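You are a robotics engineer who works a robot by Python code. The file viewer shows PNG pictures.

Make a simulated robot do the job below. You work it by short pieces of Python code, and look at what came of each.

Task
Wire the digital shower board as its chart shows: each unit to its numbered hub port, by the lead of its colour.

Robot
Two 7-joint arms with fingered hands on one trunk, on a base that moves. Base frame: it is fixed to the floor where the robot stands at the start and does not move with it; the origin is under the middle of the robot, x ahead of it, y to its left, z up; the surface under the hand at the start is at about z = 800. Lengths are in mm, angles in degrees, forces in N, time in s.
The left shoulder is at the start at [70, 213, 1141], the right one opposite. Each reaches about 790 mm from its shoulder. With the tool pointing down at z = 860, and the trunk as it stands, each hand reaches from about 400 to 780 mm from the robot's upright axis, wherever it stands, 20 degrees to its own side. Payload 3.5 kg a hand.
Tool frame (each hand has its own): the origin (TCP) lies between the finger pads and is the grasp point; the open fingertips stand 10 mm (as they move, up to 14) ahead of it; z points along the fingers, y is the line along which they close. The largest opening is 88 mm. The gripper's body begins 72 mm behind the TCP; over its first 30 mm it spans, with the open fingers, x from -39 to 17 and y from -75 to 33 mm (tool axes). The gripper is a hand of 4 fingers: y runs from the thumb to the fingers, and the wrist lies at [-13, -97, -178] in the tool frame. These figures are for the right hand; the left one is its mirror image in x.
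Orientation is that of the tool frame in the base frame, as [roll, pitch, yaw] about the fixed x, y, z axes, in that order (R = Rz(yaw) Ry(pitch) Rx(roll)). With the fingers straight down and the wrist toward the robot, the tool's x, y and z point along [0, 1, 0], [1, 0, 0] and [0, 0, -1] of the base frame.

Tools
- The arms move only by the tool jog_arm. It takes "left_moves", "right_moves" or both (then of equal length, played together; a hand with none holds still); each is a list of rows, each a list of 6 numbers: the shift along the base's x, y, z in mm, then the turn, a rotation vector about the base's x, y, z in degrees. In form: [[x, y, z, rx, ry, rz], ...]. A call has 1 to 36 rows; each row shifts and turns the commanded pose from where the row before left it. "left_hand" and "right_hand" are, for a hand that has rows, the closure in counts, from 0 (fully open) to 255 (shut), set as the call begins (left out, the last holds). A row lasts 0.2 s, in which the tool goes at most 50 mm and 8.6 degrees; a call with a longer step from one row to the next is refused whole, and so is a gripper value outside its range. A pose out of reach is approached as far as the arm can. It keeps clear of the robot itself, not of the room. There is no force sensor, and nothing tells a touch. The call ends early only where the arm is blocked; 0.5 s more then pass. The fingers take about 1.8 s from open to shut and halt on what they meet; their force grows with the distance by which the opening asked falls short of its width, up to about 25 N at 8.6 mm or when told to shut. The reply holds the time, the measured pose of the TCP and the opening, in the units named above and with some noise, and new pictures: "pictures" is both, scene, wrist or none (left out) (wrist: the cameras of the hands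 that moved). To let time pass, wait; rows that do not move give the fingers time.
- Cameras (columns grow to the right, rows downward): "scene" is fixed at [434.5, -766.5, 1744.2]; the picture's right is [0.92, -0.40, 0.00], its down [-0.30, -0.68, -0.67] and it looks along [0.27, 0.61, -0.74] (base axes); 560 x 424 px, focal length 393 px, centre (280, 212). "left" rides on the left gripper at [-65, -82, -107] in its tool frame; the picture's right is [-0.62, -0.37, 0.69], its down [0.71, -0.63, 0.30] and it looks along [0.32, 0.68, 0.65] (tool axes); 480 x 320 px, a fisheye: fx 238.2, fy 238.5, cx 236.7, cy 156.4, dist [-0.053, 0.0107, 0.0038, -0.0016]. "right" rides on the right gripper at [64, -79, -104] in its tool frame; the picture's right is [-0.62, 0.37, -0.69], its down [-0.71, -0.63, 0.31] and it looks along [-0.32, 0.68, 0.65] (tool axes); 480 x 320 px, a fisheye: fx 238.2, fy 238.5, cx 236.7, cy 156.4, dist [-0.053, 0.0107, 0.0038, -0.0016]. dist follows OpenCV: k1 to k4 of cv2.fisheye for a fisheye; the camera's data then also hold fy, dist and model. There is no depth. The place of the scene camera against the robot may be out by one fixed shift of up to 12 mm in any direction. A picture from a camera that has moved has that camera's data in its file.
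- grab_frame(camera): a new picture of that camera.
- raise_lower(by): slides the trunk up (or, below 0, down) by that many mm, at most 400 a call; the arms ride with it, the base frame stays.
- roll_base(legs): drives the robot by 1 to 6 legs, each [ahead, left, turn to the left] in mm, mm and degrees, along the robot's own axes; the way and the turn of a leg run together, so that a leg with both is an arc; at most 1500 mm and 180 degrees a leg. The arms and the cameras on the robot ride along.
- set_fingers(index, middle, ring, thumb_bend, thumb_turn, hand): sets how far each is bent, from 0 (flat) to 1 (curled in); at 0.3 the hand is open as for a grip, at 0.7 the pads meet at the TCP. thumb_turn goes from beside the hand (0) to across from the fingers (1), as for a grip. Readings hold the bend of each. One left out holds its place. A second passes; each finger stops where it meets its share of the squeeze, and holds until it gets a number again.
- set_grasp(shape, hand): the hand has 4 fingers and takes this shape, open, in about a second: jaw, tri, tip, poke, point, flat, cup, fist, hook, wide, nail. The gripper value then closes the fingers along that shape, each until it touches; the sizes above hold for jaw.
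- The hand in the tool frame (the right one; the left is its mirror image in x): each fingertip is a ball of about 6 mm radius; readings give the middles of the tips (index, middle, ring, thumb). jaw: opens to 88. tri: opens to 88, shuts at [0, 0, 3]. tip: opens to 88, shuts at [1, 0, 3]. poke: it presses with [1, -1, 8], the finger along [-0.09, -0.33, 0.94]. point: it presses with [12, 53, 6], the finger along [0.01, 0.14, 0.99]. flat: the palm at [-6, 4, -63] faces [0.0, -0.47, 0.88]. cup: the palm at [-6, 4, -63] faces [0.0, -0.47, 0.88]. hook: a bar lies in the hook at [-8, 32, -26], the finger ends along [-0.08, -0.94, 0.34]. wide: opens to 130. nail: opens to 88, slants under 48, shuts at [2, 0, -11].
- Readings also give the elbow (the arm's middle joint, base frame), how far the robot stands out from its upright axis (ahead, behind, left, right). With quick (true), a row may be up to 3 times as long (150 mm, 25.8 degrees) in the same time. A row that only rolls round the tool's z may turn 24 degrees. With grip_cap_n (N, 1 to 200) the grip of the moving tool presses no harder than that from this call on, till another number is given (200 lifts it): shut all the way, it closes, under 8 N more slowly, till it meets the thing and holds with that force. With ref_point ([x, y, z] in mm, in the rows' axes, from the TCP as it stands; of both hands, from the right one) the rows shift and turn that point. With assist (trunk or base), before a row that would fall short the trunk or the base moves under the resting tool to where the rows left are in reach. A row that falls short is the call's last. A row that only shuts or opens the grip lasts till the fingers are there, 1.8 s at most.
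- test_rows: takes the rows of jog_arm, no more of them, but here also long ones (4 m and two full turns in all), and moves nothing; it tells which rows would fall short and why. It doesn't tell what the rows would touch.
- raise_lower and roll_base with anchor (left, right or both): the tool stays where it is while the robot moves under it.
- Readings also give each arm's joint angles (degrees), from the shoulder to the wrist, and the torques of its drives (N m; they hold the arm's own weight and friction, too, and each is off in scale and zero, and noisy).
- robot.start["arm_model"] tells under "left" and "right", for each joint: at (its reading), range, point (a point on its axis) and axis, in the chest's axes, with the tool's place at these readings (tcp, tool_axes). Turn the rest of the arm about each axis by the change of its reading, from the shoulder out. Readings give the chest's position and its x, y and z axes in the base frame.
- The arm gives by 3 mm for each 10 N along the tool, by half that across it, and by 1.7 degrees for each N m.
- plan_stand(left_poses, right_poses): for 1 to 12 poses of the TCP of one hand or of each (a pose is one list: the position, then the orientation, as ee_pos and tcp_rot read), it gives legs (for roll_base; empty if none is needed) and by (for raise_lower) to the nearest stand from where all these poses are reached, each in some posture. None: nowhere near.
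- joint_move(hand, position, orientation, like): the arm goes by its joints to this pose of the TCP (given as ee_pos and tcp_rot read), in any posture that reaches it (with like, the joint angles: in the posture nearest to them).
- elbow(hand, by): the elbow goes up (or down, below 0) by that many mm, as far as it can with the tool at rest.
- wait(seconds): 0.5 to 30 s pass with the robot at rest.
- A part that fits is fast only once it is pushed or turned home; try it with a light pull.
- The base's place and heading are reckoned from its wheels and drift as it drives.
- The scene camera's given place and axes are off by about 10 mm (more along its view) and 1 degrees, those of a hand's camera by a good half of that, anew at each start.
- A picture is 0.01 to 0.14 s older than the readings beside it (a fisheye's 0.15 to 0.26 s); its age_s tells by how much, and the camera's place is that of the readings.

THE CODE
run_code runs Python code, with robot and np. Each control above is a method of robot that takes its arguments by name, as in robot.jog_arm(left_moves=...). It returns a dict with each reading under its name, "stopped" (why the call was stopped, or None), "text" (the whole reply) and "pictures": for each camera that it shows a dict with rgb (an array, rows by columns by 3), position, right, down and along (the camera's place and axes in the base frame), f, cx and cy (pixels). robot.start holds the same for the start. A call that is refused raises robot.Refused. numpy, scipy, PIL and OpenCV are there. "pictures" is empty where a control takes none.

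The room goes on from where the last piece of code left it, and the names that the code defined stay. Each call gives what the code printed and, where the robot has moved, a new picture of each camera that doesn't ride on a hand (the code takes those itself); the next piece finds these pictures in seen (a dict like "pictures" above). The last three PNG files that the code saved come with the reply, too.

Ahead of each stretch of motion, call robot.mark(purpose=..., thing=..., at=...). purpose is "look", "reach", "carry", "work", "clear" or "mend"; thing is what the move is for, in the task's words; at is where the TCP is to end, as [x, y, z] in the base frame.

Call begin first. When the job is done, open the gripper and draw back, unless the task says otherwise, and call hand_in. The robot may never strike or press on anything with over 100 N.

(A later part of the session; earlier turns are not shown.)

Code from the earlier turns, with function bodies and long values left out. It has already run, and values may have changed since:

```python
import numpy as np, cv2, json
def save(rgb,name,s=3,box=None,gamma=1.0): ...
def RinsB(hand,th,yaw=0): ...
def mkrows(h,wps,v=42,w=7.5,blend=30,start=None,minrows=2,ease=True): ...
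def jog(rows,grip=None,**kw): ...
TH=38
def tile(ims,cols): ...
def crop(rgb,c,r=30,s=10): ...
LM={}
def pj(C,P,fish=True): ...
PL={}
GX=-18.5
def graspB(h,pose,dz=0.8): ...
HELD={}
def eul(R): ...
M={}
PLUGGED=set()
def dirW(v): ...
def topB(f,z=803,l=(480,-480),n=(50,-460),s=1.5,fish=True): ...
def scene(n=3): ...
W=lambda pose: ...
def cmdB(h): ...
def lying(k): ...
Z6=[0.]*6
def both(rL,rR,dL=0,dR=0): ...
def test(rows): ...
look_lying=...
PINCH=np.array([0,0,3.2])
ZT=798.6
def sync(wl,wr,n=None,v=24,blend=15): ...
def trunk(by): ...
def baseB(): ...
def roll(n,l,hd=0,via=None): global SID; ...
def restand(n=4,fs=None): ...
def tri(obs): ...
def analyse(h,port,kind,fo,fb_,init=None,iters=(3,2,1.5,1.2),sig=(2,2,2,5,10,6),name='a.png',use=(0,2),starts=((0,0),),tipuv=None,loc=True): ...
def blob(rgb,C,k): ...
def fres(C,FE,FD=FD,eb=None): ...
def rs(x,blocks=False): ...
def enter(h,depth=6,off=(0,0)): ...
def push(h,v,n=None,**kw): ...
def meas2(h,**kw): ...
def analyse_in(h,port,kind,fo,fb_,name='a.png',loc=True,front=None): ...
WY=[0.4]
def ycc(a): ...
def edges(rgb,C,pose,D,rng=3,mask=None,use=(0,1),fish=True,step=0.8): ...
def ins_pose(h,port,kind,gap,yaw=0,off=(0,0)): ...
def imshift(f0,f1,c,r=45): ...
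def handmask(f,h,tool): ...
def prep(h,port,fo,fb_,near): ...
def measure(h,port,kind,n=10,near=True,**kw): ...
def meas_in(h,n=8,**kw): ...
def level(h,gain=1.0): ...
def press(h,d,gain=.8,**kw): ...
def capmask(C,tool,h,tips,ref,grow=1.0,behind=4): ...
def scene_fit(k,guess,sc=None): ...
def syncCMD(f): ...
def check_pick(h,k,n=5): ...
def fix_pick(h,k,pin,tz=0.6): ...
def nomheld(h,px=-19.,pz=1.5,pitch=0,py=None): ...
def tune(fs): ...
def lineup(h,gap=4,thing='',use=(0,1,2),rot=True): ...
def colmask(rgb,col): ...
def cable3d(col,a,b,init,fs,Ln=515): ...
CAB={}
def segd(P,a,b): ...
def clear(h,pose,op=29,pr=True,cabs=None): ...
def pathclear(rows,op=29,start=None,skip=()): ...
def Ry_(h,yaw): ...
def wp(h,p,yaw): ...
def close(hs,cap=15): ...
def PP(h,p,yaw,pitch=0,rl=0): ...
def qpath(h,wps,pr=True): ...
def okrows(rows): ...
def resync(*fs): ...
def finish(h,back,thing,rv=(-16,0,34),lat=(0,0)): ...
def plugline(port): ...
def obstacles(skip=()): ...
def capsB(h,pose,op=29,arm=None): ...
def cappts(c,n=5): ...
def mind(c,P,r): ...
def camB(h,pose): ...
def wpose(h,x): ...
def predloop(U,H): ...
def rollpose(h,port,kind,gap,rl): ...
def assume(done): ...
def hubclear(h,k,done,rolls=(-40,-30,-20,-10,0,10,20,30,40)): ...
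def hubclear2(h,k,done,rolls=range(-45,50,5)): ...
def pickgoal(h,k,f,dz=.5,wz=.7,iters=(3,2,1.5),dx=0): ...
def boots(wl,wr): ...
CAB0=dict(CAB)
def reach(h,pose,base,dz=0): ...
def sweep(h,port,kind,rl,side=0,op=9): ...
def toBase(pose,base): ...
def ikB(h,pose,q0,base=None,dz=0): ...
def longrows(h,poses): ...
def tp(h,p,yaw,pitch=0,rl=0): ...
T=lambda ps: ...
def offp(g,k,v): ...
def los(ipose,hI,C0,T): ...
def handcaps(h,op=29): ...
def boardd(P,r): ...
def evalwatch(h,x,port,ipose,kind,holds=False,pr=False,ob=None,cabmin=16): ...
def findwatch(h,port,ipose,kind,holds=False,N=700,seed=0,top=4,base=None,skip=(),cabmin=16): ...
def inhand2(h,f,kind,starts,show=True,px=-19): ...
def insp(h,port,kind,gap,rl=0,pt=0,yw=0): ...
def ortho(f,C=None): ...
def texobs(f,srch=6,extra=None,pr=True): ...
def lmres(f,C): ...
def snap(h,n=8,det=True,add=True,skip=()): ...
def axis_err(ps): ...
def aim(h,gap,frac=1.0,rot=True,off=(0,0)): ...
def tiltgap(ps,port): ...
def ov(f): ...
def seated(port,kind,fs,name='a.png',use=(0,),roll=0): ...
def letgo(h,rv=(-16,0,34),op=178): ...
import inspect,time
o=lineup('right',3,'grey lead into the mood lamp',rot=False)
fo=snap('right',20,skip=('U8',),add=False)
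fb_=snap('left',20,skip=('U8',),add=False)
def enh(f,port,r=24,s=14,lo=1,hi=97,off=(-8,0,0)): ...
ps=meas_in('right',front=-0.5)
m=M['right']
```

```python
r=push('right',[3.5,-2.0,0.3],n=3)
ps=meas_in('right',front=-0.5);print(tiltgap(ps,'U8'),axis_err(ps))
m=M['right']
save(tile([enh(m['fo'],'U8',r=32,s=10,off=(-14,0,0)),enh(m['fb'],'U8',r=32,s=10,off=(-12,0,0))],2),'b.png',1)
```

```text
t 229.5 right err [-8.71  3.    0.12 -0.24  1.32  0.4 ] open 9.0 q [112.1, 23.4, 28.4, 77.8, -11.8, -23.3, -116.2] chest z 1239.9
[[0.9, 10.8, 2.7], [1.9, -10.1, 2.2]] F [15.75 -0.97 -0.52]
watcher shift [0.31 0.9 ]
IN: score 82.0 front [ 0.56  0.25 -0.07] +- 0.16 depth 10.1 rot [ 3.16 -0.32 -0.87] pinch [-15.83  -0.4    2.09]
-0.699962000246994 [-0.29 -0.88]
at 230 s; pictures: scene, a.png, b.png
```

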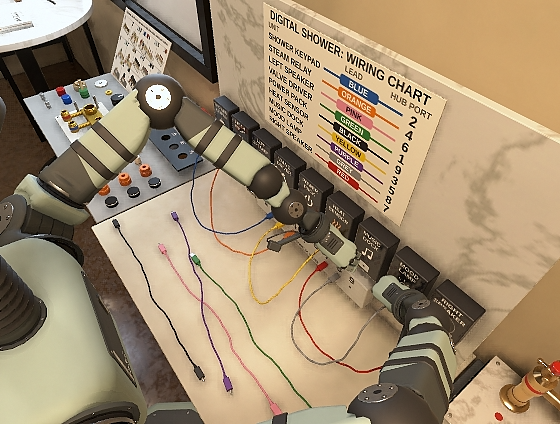

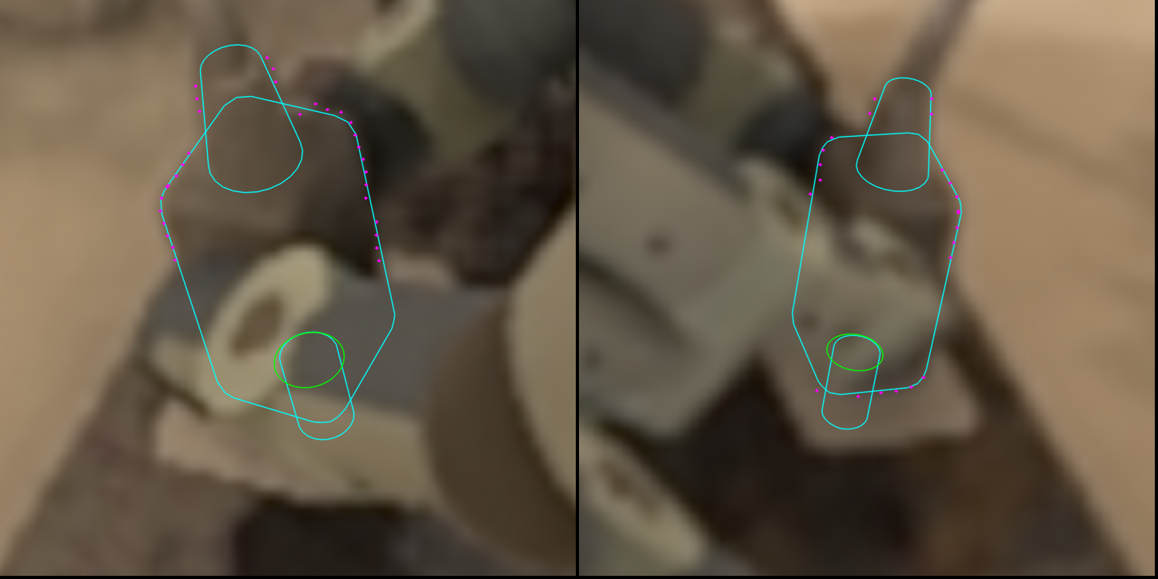

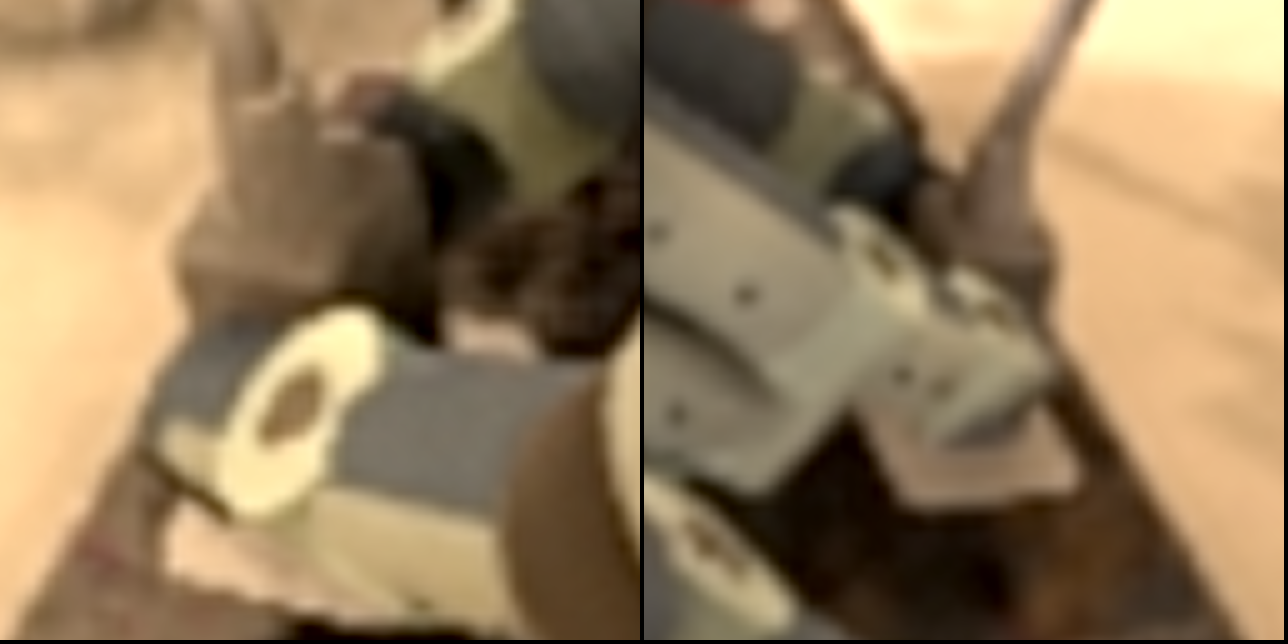

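```python
ok=finish('right',10.5,'grey lead in the mood lamp',lat=(0,0))
print(ok)
```

```text
t 230.5 right err [-1.84  4.37 -0.78 -0.1   0.74  0.2 ] open 8.9 q [113.4, 24.2, 27.7, 80.7, -12.0, -21.2, -116.8] chest z 1239.3
[[-0.5, 10.5, 2.8], [-0.3, -10.9, 2.6]] F [ 1.61 -2.39  1.56]
watcher shift [-0.35 -0.19]
IN: score 78.0 front [-0.12  0.03  0.07] +- 0.14 depth 9.4 rot [ 2.35 -0.13  0.12] pinch [-17.19  -0.24   1.45]
gap 0.09
t 233.0 right err [-1.78  2.38  0.72 -0.22  0.51  0.09] open 28.1 q [121.0, 26.2, 26.3, 88.2, -10.4, -20.3, -115.8] chest z 1240.4
watcher shift [-0.2 -0.1]
U8 front [ 0.28  0.03 -0.21] rot [-1.05  0.45  1.44] gap -0.51
True
at 233 s; pictures: scene, b.png, a.png
```

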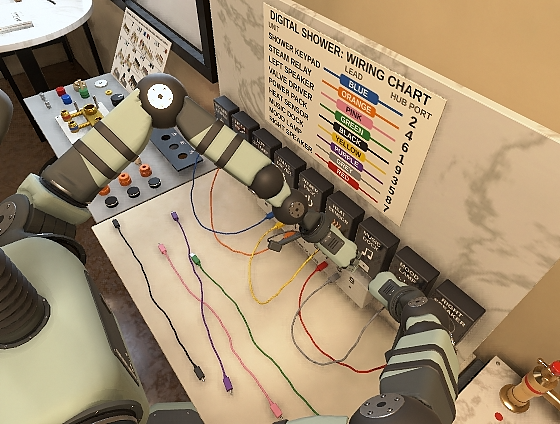

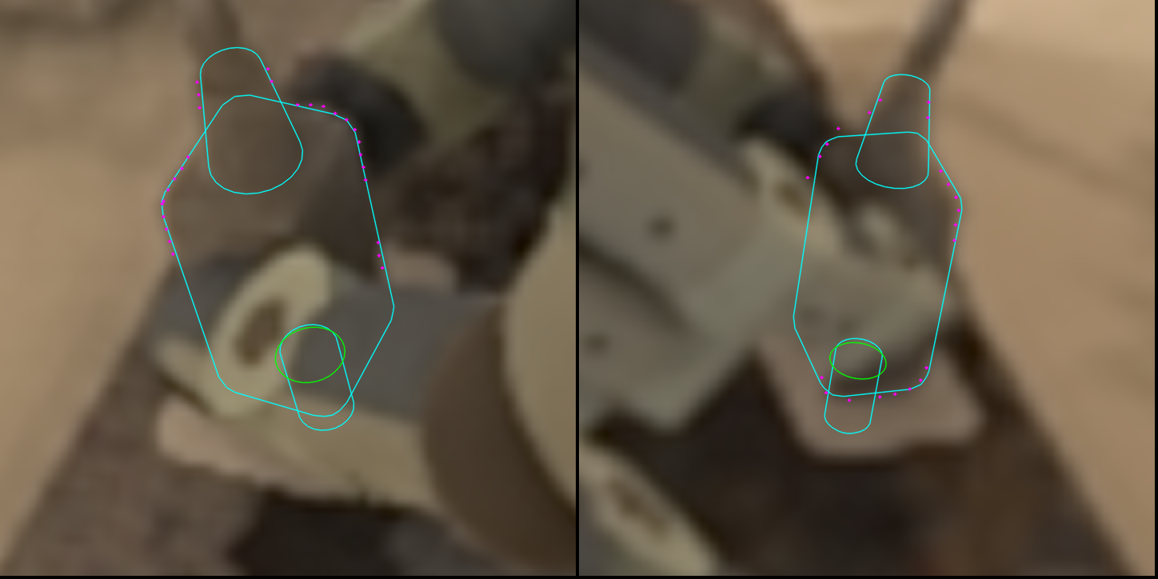

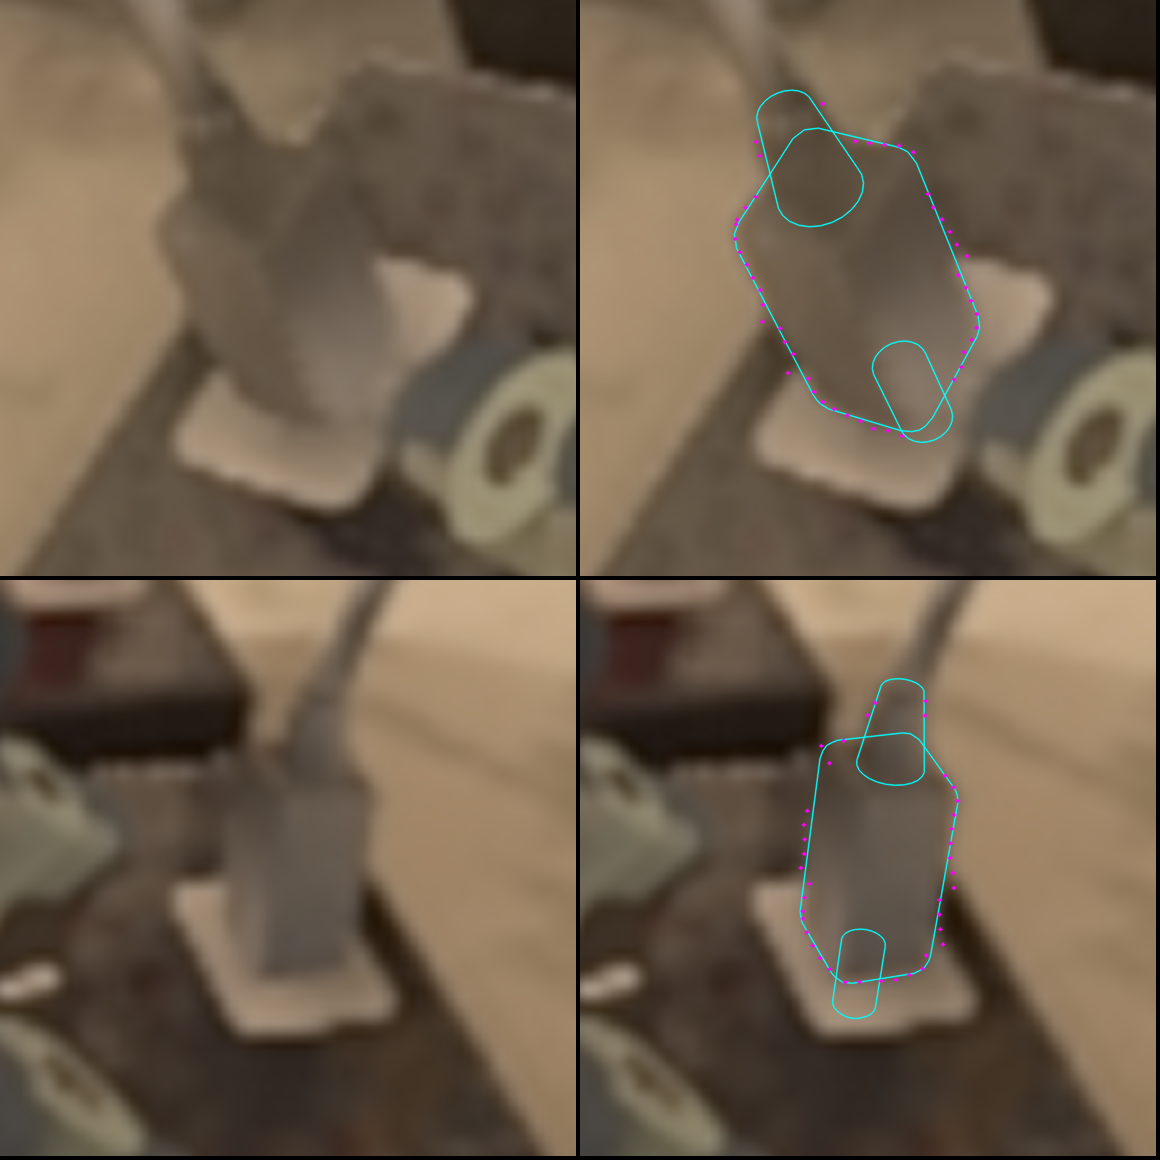

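```python
CAB0['grey']=predloop('U8','H8');CAB['grey']=CAB0['grey'];PL0=set(PLUGGED)
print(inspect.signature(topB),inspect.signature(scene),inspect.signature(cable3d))
sc=scene()
im=topB(sc,fish=False)
save(im,'a.png',1)
print({k:np.round(v,1) for k,v in PL.items()}, baseB(), cmdB('left')[0],cmdB('right')[0])
```

```text
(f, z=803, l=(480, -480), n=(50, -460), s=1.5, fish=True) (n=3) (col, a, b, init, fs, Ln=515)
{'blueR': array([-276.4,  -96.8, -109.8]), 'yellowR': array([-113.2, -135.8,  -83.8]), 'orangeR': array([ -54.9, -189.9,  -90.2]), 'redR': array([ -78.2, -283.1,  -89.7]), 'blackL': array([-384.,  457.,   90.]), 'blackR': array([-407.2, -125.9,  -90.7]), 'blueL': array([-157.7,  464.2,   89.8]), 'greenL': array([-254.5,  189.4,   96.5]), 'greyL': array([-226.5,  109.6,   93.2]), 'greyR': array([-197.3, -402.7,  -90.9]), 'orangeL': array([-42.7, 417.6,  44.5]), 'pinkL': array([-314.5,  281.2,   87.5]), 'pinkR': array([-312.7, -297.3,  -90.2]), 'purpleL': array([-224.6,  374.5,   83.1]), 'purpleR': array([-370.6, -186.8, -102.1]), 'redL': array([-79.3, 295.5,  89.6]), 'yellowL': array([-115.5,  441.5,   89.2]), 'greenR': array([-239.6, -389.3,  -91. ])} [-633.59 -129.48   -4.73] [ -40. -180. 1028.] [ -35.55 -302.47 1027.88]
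at 233 s; pictures: a.png
```

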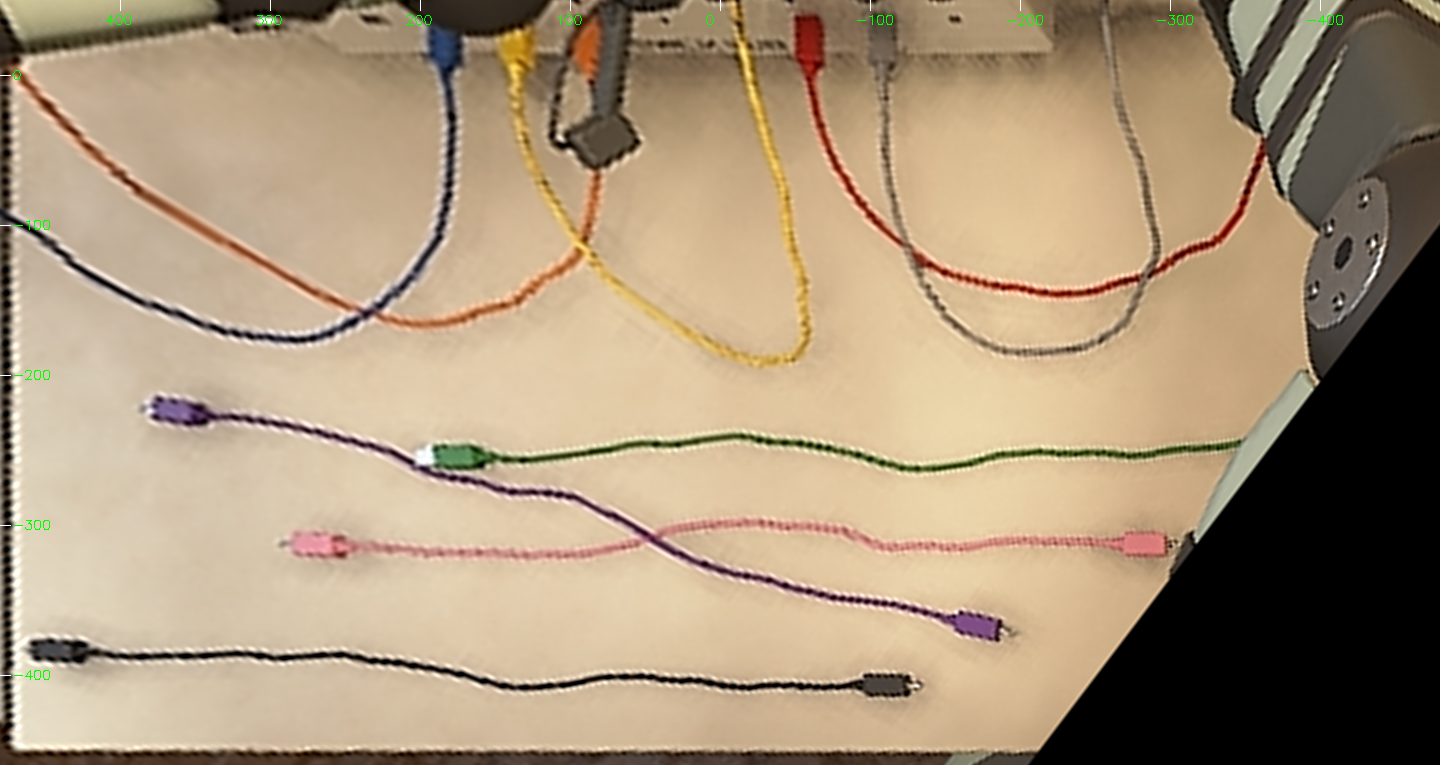

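```python
WY[0]=0.4
im=scene_fit('greenL',PL['greenL'],sc)
def hov(h,k,dz=24,pz=.3):
    p,R=graspB(h,lying(k),pz);return W((p+[0,0,dz],R))
gl,gr=hov('left','greenL'),hov('right','greenR')
wl=[wp('left',(-150,-150,1045),10),wp('left',(-250,60,960),60),W((graspB('left',lying('greenL'))[0]+[0,-8,55],graspB('left',lying('greenL'))[1])),gl]
wr=[wp('right',(-150,-315,1040),-15),wp('right',(-235,-350,960),-60),W((graspB('right',lying('greenR'))[0]+[0,4,55],graspB('right',lying('greenR'))[1])),gr]
rows=sync(wl,wr,v=40,blend=25);test(rows);pathclear(rows)
save(im,'a.png',1)
```

```text
greenL [-257.47  186.05   95.76]
18 rows: ['left hand would fall short: row 8, 9, 10, 11 (row 8: joint 4 at its end (1 is at the shoulder); short by 13.0 mm and 2.0 degrees; another posture of the arm reaches the last pose; with assist the robot looks for a place from which the rows are in reach)']
  left cables {} max n -46 min z 822
  right cables {} max n -43 min z 822
at 233 s; pictures: scene, a.png
```

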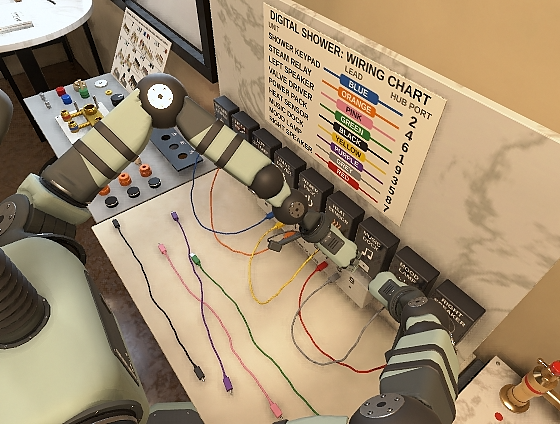

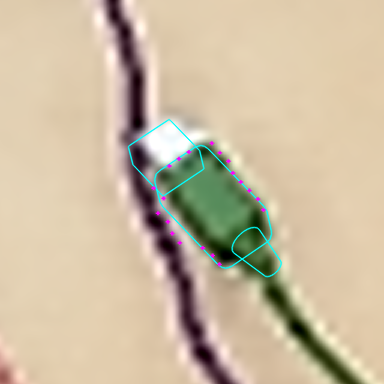

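```python
PL['greenL']=np.array([-254.5,189.4,96.5])
gl=hov('left','greenL')
for mid in [(-205,70,950,60),(-190,80,960,55),(-200,100,940,65)]:
    wl=[wp('left',(-125,-135,1045),10),wp('left',mid[:3],mid[3]),W((graspB('left',lying('greenL'))[0]+[4,-6,55],graspB('left',lying('greenL'))[1])),gl]
    rows=sync(wl,wr,v=40,blend=25);ok=test(rows);pathclear(rows)
    if ok: break
```

```text
18 rows: ['every row is in reach']
  left cables {} max n -42 min z 822
  right cables {} max n -43 min z 822
at 233 s; pictures: scene
```

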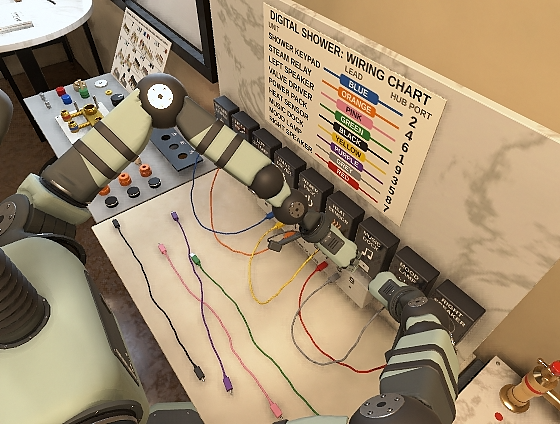

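```python
robot.mark(purpose='reach',thing='both plugs of the green lead',at=[float(v) for v in gr[0]])
r=jog(rows,{'left':195,'right':178})
fl=look_lying('left','greenL');fr=look_lying('right','greenR')
save(tile([fl['im'],fr['im']],2),'a.png',1)
print(r['left_fingertips'],r['right_fingertips'])
```

```text
t 237.7 left err [-3.49  0.09  2.63 -0.12  0.04  0.24] open 19.5 q [91.5, -8.6, 8.3, 121.3, 70.6, 37.1, 48.1] chest z 1238.6
t 237.7 right err [-1.73  2.04  1.63  0.29  0.06  0.07] open 28.1 q [94.2, -18.4, 21.0, 110.7, 73.6, 32.6, 31.7] chest z 1238.6
greenL [-256.49  186.47   91.11] moved [-1.99 -2.93 -5.39] z 805.15 cam d [ 0.22 -2.5  -0.93 -0.09  0.01 -0.17] ['H1', 'D1', 'D2', 'U3', 'U4'] [('H1', 23), ('H2', 4), ('U4', 24), ('U3p', 56), ('U4p', 66)]
greenR [-239.44 -390.15  -84.33] moved [ 0.14 -0.8   6.67] z 805.15 cam d [-0.57 -1.31 -1.45 -0.01  0.06 -0.11] [] [('U8p', 37), ('U9p', 28)]
[[0.0, 16.5, 3.0], [7.0, -3.7, -38.6], [20.8, -7.3, -46.1], [-0.6, -17.5, 2.6]] [[-0.1, 18.8, 2.9], [-8.3, -3.6, -40.1], [-21.4, -5.7, -46.9], [-0.2, -20.1, 2.1]]
at 238 s; pictures: scene, a.png
```

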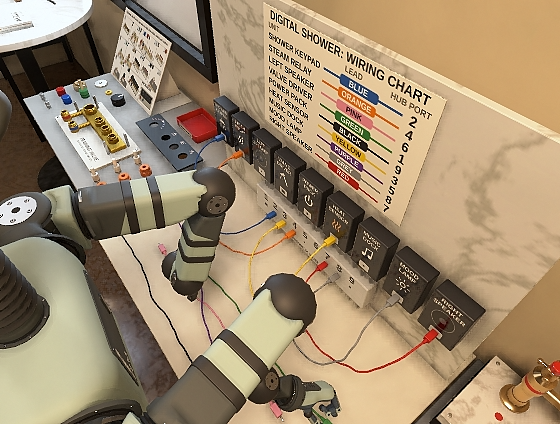

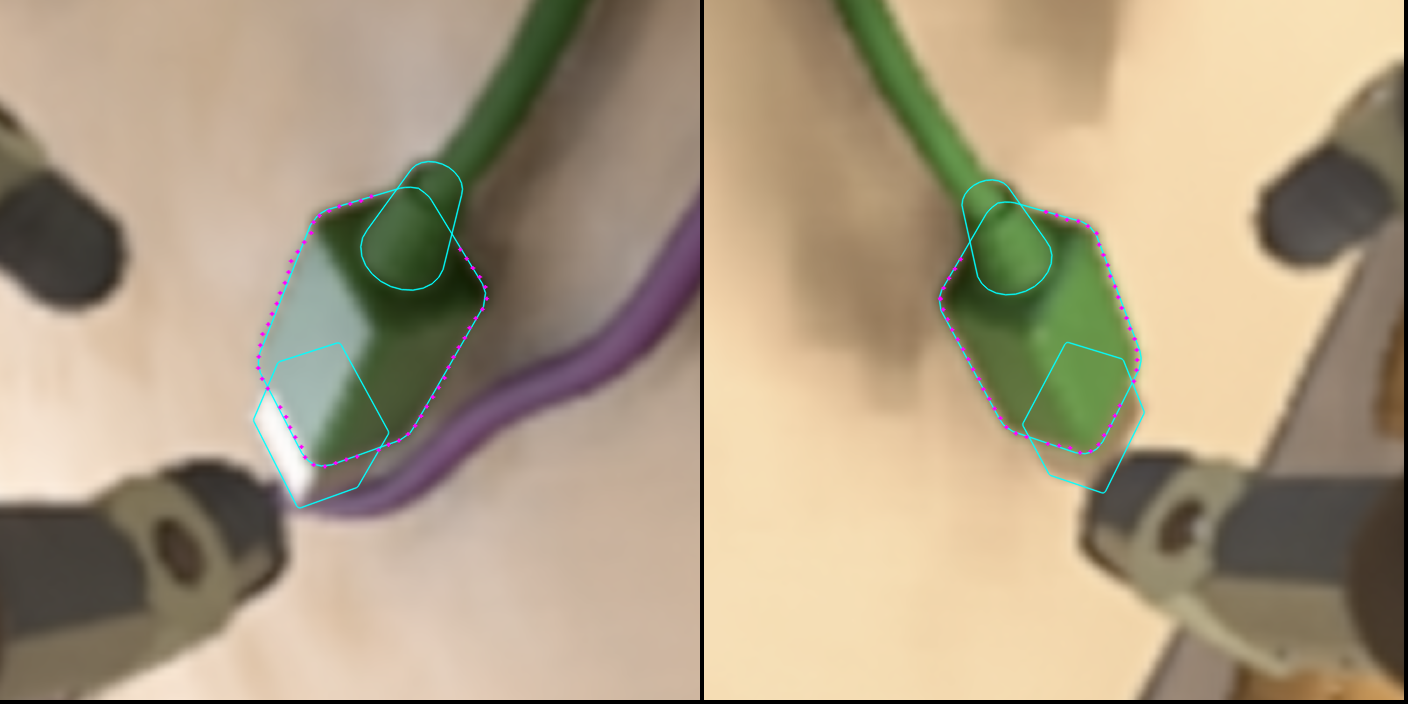

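```python
im=topB(fl,z=ZT+2.3,l=(230,120),n=(-215,-305),s=8)
P,R=lying('greenL')
def px(p): return (int((230-p[1])*8),int((-215-p[0])*8))
im=np.ascontiguousarray(im.astype(np.uint8))
box=np.array([px(P+R@[a,b,0]) for a,b in ((0,7.5),(0,-7.5),(-28,-7.5),(-28,7.5))],np.int32)
cv2.polylines(im,[box],True,(0,255,255),1)
for y in (17,-17): cv2.circle(im,px(P+R@[GX,y,0]),48,(255,0,0),1)
save(im,'a.png',1);print(GX,PINCH)
```

```text
-18.5 [0.  0.  3.2]
at 238 s; pictures: a.png
```

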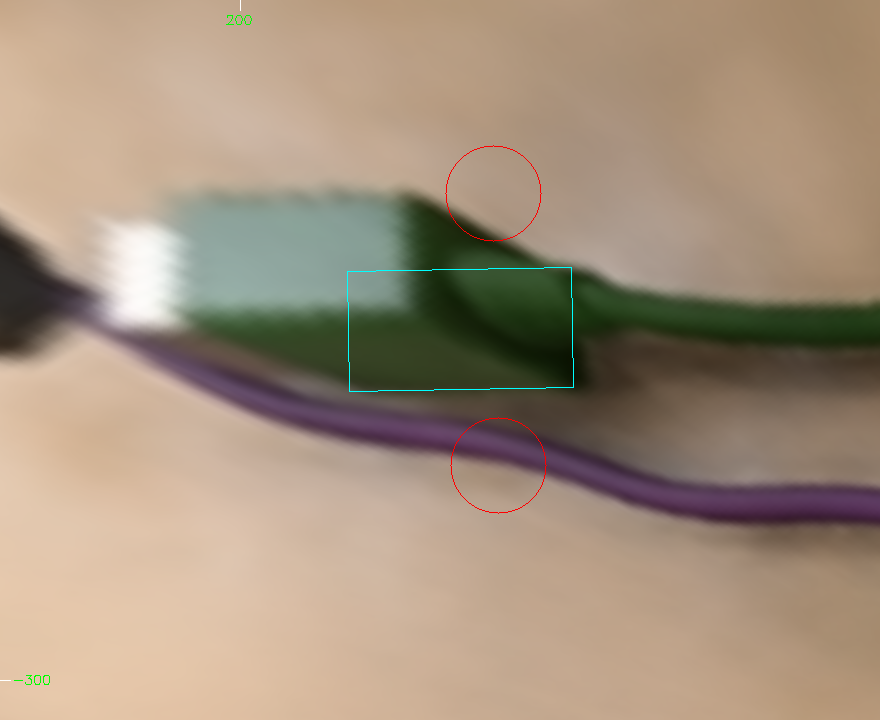

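```python
gl=pickgoal('left','greenL',fl,dz=.4,dx=-.5);gr=pickgoal('right','greenR',fr,dz=.2,dx=-1)
rL=mkrows('left',[offp(gl,'greenL',[-27,-3,16]),offp(gl,'greenL',[-28,-3,-.3]),offp(gl,'greenL',[-19,-1.5,-.3]),gl],v=9,w=4,blend=3)
rR=mkrows('right',[offp(gr,'greenR',[0,0,12]),gr],v=6,w=4,blend=4)
rows=both(rL,rR,0,max(0,len(rL)-len(rR)));print(len(rL),len(rR));
if test(rows):
    r=jog(rows)
    fl2,pl=check_pick('left','greenL');fr2,pr_=check_pick('right','greenR')
    save(tile([fl2['im'],fr2['im']],2),'a.png',1)
```

```text
greenL at [-256.6   186.12  805.34] yaw 90.8
greenR at [-238.9  -391.16  804.59] yaw -84.8
10 6
10 rows: ['every row is in reach']
t 240.3 left err [-4.14 -1.36  2.94 -0.07 -0.08  0.17] open 20.7 q [85.2, -10.7, 5.2, 117.8, 71.9, 42.2, 49.1] chest z 1238.5
t 240.3 right err [-0.54  4.49  1.47  0.19  0.03 -0.  ] open 28.0 q [88.7, -15.9, 19.9, 107.6, 74.9, 41.2, 27.2] chest z 1238.5
left greenL pinch in plug frame [-21.58   3.84   1.48] plug moved [1.93 0.79 3.12] 0.2 tips [  0.   17.3   3.7   0.  -17.2   1.7]
right greenR pinch in plug frame [-21.15   1.4    1.45] plug moved [-0.33 -0.12 -0.22] -1.0 tips [ -0.1  18.8   2.9  -1.1 -19.5   1.5]
at 240 s; pictures: scene, a.png
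```

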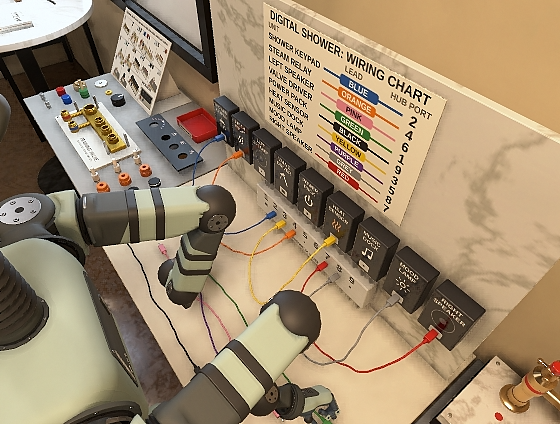

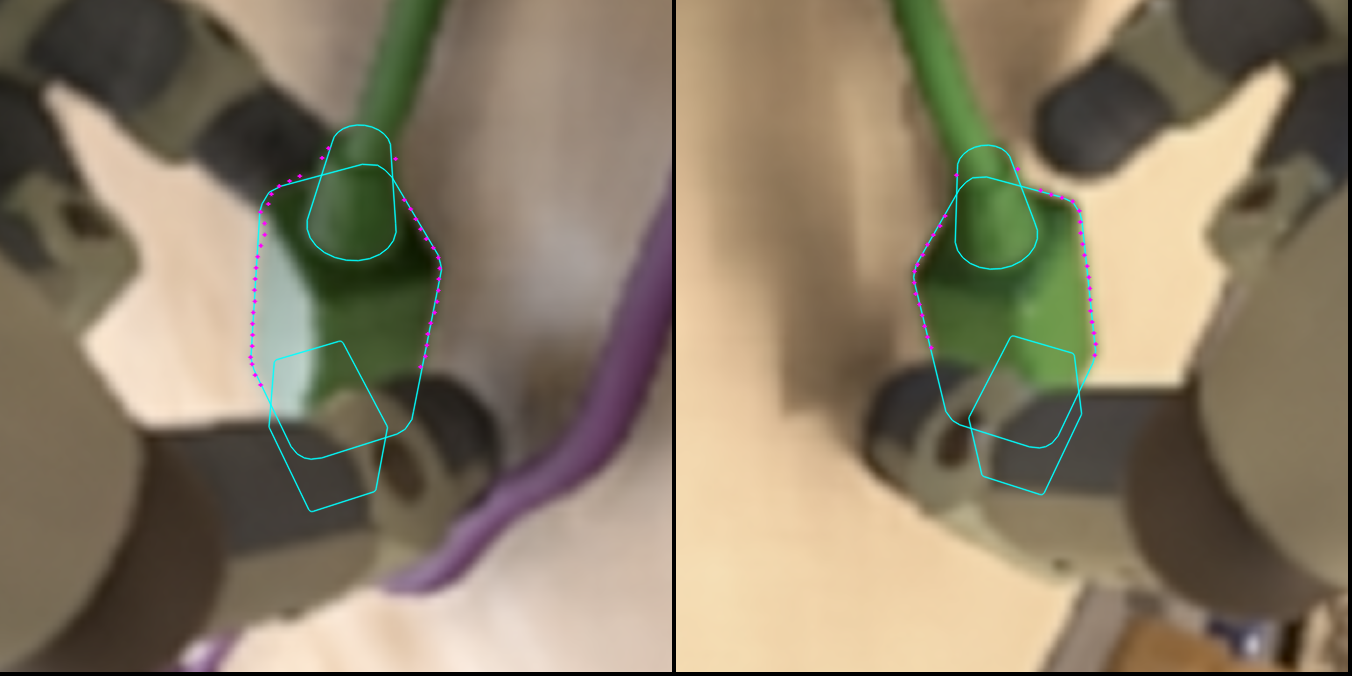

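```python
vl=dirW(lying('greenL')[1]@np.array([2.6,-2.8,0.]));vr=dirW(lying('greenR')[1]@np.array([2.0,-.4,0.]))
r=jog({'left':[[*map(float,vl),0,0,0],Z6],'right':[[*map(float,vr),0,0,0],Z6]})
close(['left','right'],12)
fl3,pl=check_pick('left','greenL');fr3,pr_=check_pick('right','greenR')
save(tile([fl3['im'],fr3['im']],2),'a.png',1)
print(eul(RinsB('left',TH,0)@HELD['left'][1]),eul(RinsB('right',TH,0)@HELD['right'][1]))
```

```text
t 241.0 left err [-4.42 -0.02  3.84 -0.01  0.1   0.2 ] open 21.5 q [85.7, -10.1, 4.8, 117.5, 70.7, 42.5, 47.6] chest z 1238.4
t 241.0 right err [-1.14  5.72  3.27  0.33 -0.09  0.12] open 24.8 q [88.7, -15.7, 19.7, 107.9, 74.8, 41.5, 27.4] chest z 1238.4
t 241.9 left err [-3.22  0.28  2.94  0.24 -0.09  0.21] open 7.9 q [85.6, -10.1, 4.7, 117.4, 71.1, 42.6, 47.9] chest z 1238.5
t 241.9 right err [ 0.76  3.32  2.47  0.33 -0.09  0.02] open 9.5 q [88.7, -15.7, 19.6, 107.9, 75.0, 41.6, 27.6] chest z 1238.5
[[[-0.3, 12.3, 3.6], [-0.3, -13.3, 2.7]], [[0.2, 10.8, 4.4], [0.2, -14.0, 1.8]]]
left greenL pinch in plug frame [-18.39   1.76   1.86] plug moved [ 2.34  0.04 -0.77] 0.5 tips [ -0.3  12.3   3.6  -0.3 -13.3   2.7]
right greenR pinch in plug frame [-18.27   1.01   1.6 ] plug moved [ 0.17  0.69 -1.25] -0.6 tips [  0.2  10.8   4.4   0.2 -14.    1.8]
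[0.24 0.14 2.35] [-0.23 -0.03 -1.49]
at 242 s; pictures: scene, a.png
```

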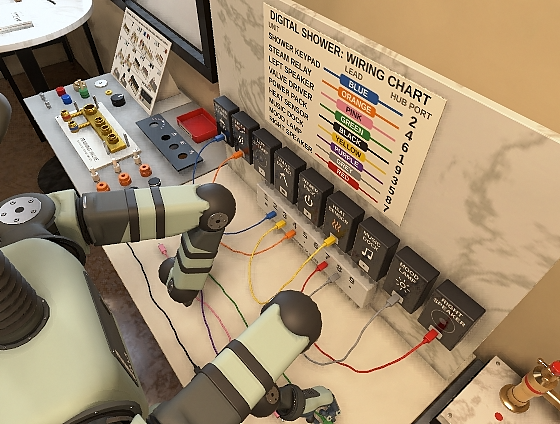

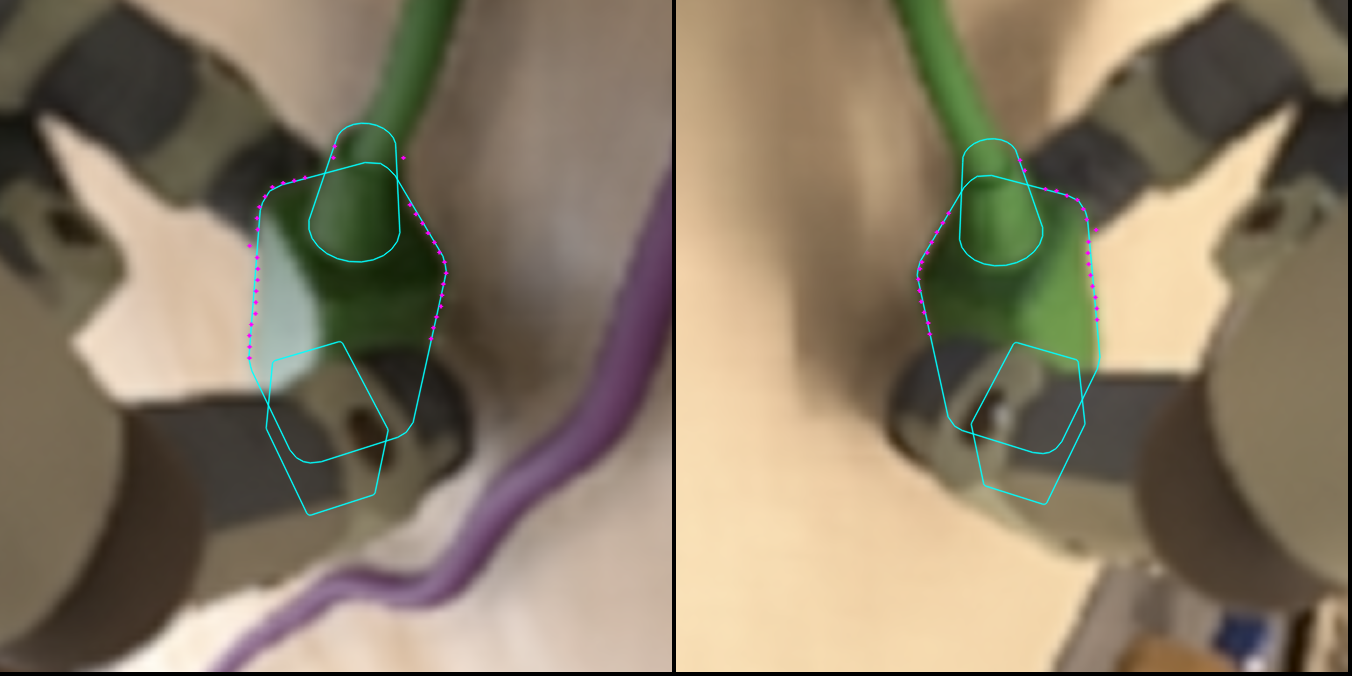

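```python
syncCMD(fl3);syncCMD(fr3)
HELD['left']=nomheld('left',-18.4,1.7,pitch=-3);HELD['right']=nomheld('right',-18.3,1.6,pitch=-3)
iH=ins_pose('right','H1','usb',0);iU=ins_pose('left','U4','usb',0)
tg={'R H1':('right',(iH[0]+[20,0,0],iH[1])),'L watch':('left',wpose('left',[-77,350,971,24,0,0])),'L U4':('left',(iU[0]+[20,0,0],iU[1])),'R watch':('right',wpose('right',[-40,-20,1028,-4,4,-1])),
 'L purple':('left',graspB('left',lying('purpleL'))),'R purple':('right',graspB('right',lying('purpleR')))}
for base in [(-650,120),(-660,140),(-670,140),(-650,150),(-640,130)]:
    print(base,{k:(None if (o:=reach(h,p,base)) is None else round(float(o[2]))) for k,(h,p) in tg.items()})
print(clear('right',iH,12),clear('left',iU,12))
```

```text
(-650, 120) {'R H1': 15, 'L watch': 37, 'L U4': 23, 'R watch': 40, 'L purple': 12, 'R purple': 5}
(-660, 140) {'R H1': 17, 'L watch': 38, 'L U4': 20, 'R watch': 41, 'L purple': 12, 'R purple': 9}
(-670, 140) {'R H1': 16, 'L watch': 41, 'L U4': 20, 'R watch': 41, 'L purple': 12, 'R purple': 10}
(-650, 150) {'R H1': 18, 'L watch': 36, 'L U4': 20, 'R watch': 43, 'L purple': 10, 'R purple': 10}
(-640, 130) {'R H1': 16, 'L watch': 34, 'L U4': 22, 'R watch': 41, 'L purple': 9, 'R purple': 5}
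right [-32. 181. 875.] {'blue': (21, 9, [-46.0, 135.0, 870.0])}
left [-32. 101. 993.] {}
{'blue': (21, 9, [-46.0, 135.0, 870.0])} {}
at 242 s; pictures: none, as the robot has not moved
```

```python
t0=time.time()
o=findwatch('left','H1',ins_pose('right','H1','usb',4),'usb',holds=True,base=(-660,140))
print(time.time()-t0)
evalwatch('left',[-77,350,971,24,0,0],'H1',ins_pose('right','H1','usb',4),'usb',holds=True,pr=True)
```

```text
[-26. 390. 831.  15.   3.  -6.] cost 7.6 dist 302 az 58 el 0 | cable 17 hand 133 board 24 table 20 | img 22 los cable 26 tip 13 front 6 own 37
     ik [  87.   26.   10.   58.  -40.   -2. -102.] 0.0
[-26. 395. 831.  15.   3.  -3.] cost 7.7 dist 304 az 58 el 1 | cable 16 hand 135 board 24 table 20 | img 23 los cable 25 tip 13 front 6 own 37
     ik [  88.   25.    9.   59.  -38.   -3. -102.] 0.0
[-30. 387. 833.  15.  -3.  -8.] cost 7.8 dist 304 az 56 el -2 | cable 16 hand 130 board 28 table 21 | img 31 los cable 27 tip 12 front 6 own 34
     ik [  85.   27.    9.   61.  -45.    4. -107.] 0.0
[-26. 375. 832.  14.  -1. -13.] cost 7.8 dist 297 az 56 el -3 | cable 17 hand 124 board 24 table 20 | img 32 los cable 31 tip 12 front 6 own 35
     ik [  81.   27.   13.   54.  -49.   -1. -103.] 0.0
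10.194277286529541
[-77 350 971  24   0   0] cost 14.2 dist 322 az 41 el 26 | cable 19 hand 106 board 41 table 159 | img 52 los cable 7 tip 1 front -1 own 53
at 242 s; pictures: none, as the robot has not moved
```

```python
ip=ins_pose('right','H1','usb',4)
x=evalwatch('left',[-77,350,971,24,0,0],'H1',ip,'usb',holds=True);print(x)
from scipy.optimize import minimize
def cost_(x,h,port,ip,kind,holds,ob):
    c=evalwatch(h,x,port,ip,kind,holds=holds,ob=ob);return c if np.isscalar(c) else c[0]
def localwatch(h,port,ip,kind,holds,x0s,base,it=250,skip=()):
    ob=obstacles(skip);out=[]
    for x0 in x0s:
        rng=np.random.default_rng(1);x=np.array(x0,float);c=cost_(x,h,port,ip,kind,holds,ob)
        for i in range(it):
            s=1 if i<it/2 else .4
            y=x+s*rng.normal(size=6)*[10,12,12,5,5,6]*(rng.random(6)<.6)
            if np.abs(y[3:]).max()>40: continue
            cy=cost_(y,h,port,ip,kind,holds,ob)
            if cy<c: x,c=y,cy
        evalwatch(h,x.round(),port,ip,kind,holds=holds,pr=True,ob=ob);o=reach(h,wpose(h,x),base);print('    margin',None if o is None else round(o[2]));out.append(x.round())
    return out
xs=localwatch('left','H1',ip,'usb',True,[[-77,350,971,24,0,0],[-50,260,1030,0,10,0],[-100,260,930,10,0,10],[-120,280,880,0,0,20],[-50,250,900,0,0,25],[-60,350,930,20,0,0]],(-660,140))
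```

```text
14.179136933442543
[-72. 351. 969.   8.   3.  -5.] cost 9.2 dist 338 az 49 el 25 | cable 17 hand 113 board 34 table 158 | img 65 los cable 5 tip 7 front 3 own 37
    margin 49
[ -63.  258. 1001.  -21.    5.   -8.] cost 10.6 dist 298 az 54 el 35 | cable 24 hand 50 board 27 table 189 | img 83 los cable 5 tip 7 front 2 own 33
    margin 41
[-68. 339. 972.   2.  -8.  -8.] cost 8.7 dist 327 az 50 el 21 | cable 17 hand 104 board 29 table 158 | img 73 los cable 10 tip 9 front 3 own 38
    margin 37
[-91. 319. 876. -12.  -3.   2.] cost 23.2 dist 311 az 50 el 8 | cable 2 hand 75 board 89 table 63 | img 4 los cable 8 tip 10 front 3 own -4
    margin 38
[-85. 332. 971.  -4.  -8.  -5.] cost 9.1 dist 336 az 49 el 21 | cable 16 hand 101 board 47 table 157 | img 55 los cable 8 tip 9 front 3 own 25
    margin 37
[-50. 346. 935.  20.   4. -10.] cost 11.4 dist 295 az 47 el 20 | cable 7 hand 96 board 24 table 124 | img 53 los cable 6 tip 8 front 2 own 52
    margin 51
at 242 s; pictures: none, as the robot has not moved
```

```python
L0,R0=lying('greenL')[0],lying('greenR')[0]
wl=[PP('left',L0+[2,-6,40],90),PP('left',(-225,150,930),60,0,5),PP('left',(-175,90,1010),25,0,5)]
wr=[PP('right',R0+[0,6,40],-85),PP('right',(-220,-365,930),-58,0,-5),PP('right',(-175,-335,1010),-25,0,-5)]
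rows=sync(wl,wr,v=36,blend=20);ok=test(rows);pathclear(rows,12)
```

```text
13 rows: ['left hand would fall short: row 8, 9, 11 (row 8: joint 4 at its end (1 is at the shoulder); short by 18.0 mm and 6.0 degrees; another posture of the arm reaches the last pose; with assist the robot looks for a place from which the rows are in reach)']
  left cables {} max n -176 min z 814
  right cables {} max n -175 min z 813
at 242 s; pictures: scene
```

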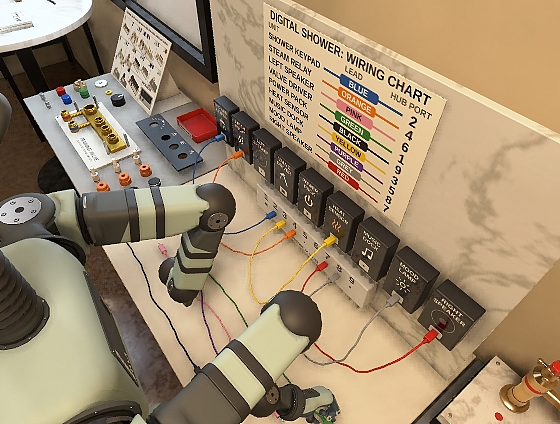

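```python
for (ll,rl_) in ((150,12),(170,15),(190,18)):
    wl=[PP('left',L0+[2,-4,40],90),PP('left',(-210,(ll+186)/2,920),62,0,rl_*.7),PP('left',(-140,ll,1000),25,0,rl_)]
    wr=[PP('right',R0+[0,8,40],-85),PP('right',(-225,-350,920),-58,0,-5),PP('right',(-170,ll-440,1000),-25,0,-8)]
    rows=sync(wl,wr,v=36,blend=20);ok=test(rows);pathclear(rows,12)
    if ok: break
print(ll)
```

```text
13 rows: ['every row is in reach']
  left cables {} max n -138 min z 814
  right cables {} max n -169 min z 813
150
at 242 s; pictures: scene
```

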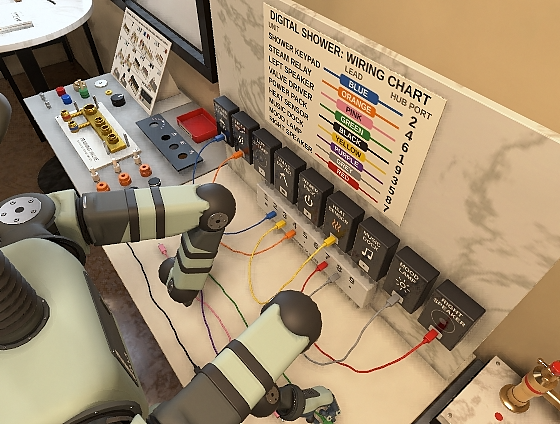

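```python
robot.mark(purpose='carry',thing='green lead to hub port 1',at=[float(v) for v in W(ins_pose('right','H1','usb',13))[0]])
r=jog(rows)
print(r['left_fingertips'][::3],r['right_fingertips'][::3])
r=roll(-660,140,0)
fs=restand(5)
for f in fs: syncCMD(f)
print(cmdB('left')[0],cmdB('right')[0])
save(tile([f['rgb'].astype(np.uint8) for f in fs],2),'a.png',1.3)
```

```text
t 245.8 left err [-2.25  4.29 -2.08  0.07  0.3   0.3 ] open 9.5 q [149.1, 28.2, -17.5, 131.6, -16.0, 18.2, -110.0] chest z 1239.7
t 245.8 right err [-1.18  1.06 -2.15  0.04  0.11 -0.27] open 9.6 q [132.9, 21.2, 30.2, 133.3, 16.3, 32.5, -85.5] chest z 1239.7
[[-0.2, 10.7, 3.9], [0.8, -12.7, 1.7]] [[1.5, 9.4, 3.8], [0.6, -13.7, 1.6]]
t 248.3 legs [[-37.5 268.2   4.7]] base [-655.66  131.41   -0.43] [-4.54  5.76 -2.68 -0.1   0.09  0.53] [-2.01  1.56 -0.45  0.02 -0.09  0.43]
stand [-0.02 -4.11  0.43] from [ 0.54 -5.46  0.7 ] res 1.1 [['H1', 'D1', 'D2', 'D3', 'U3', 'D4', 'H5', 'D5', 'U5', 'H6', 'D6'], ['H1', 'D1', 'H5', 'U5', 'H6', 'D6', 'D8', 'H9']] base [-655.58  135.84   -0.69]
[-204.14  447.09 1002.52] [-201.32   19.   1002.24]
at 248 s; pictures: scene, a.png
```

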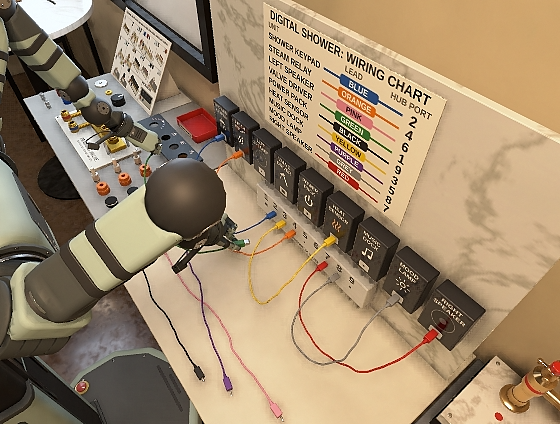

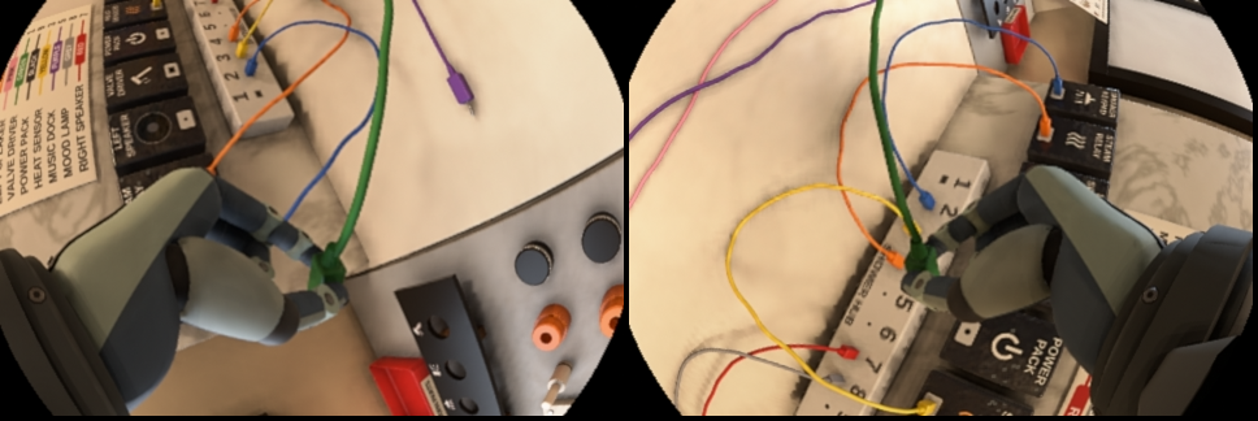

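```python
fl,fr=snap('left',8,add=False),snap('right',8,add=False)
hl=inhand2('left',fl,'usb',[[0,-3,0],[0,-8,-5],[0,0,6]],show=False,px=-18.4)
hr=inhand2('right',fr,'usb',[[0,-3,0],[0,-8,5],[0,0,-6]],show=True,px=-18.4)
xw=[-63,258,1001,-21,5,-8]
gi=W(ins_pose('right','H1','usb',13))
wl=[W(wpose('left',[-165,340,1020,0,2,0])),W(wpose('left',[-105,275,1015,-14,4,-5])),W(wpose('left',xw))]
wr=[wp('right',(-150,120,975),-12),wp('right',(-85,178,905),-2),gi]
rows=sync(wl,wr,v=30);test(rows);pathclear(rows,12)
```

```text
[0, -3, 0] 69.0 pinch [-16.31   0.77   1.88] rot [ 5.13 -3.35  4.47]
[0, -8, -5] 69.0 pinch [-16.27   0.78   1.87] rot [ 5.37 -3.39  4.45]
[0, 0, 6] 69.0 pinch [-16.44   0.8    1.9 ] rot [ 4.96 -3.66  5.06]
[0, -3, 0] 56.0 pinch [-16.43   0.2    1.45] rot [-1.88  0.46  2.58]
[0, -8, 5] 54.0 pinch [-16.26   0.04   1.54] rot [-1.49  1.82  4.79]
[0, 0, -6] 56.0 pinch [-16.56   0.34   1.34] rot [-2.84 -1.45  0.41]
12 rows: ['every row is in reach']
  left cables {'orange': (11, (23, 4, [-56.0, 299.0, 984.0]))} max n -50 min z 990
  right cables {'blue': (11, (22, 9, [-60.0, 136.0, 868.0]))} max n -36 min z 865
at 248 s; pictures: scene, a.png
```

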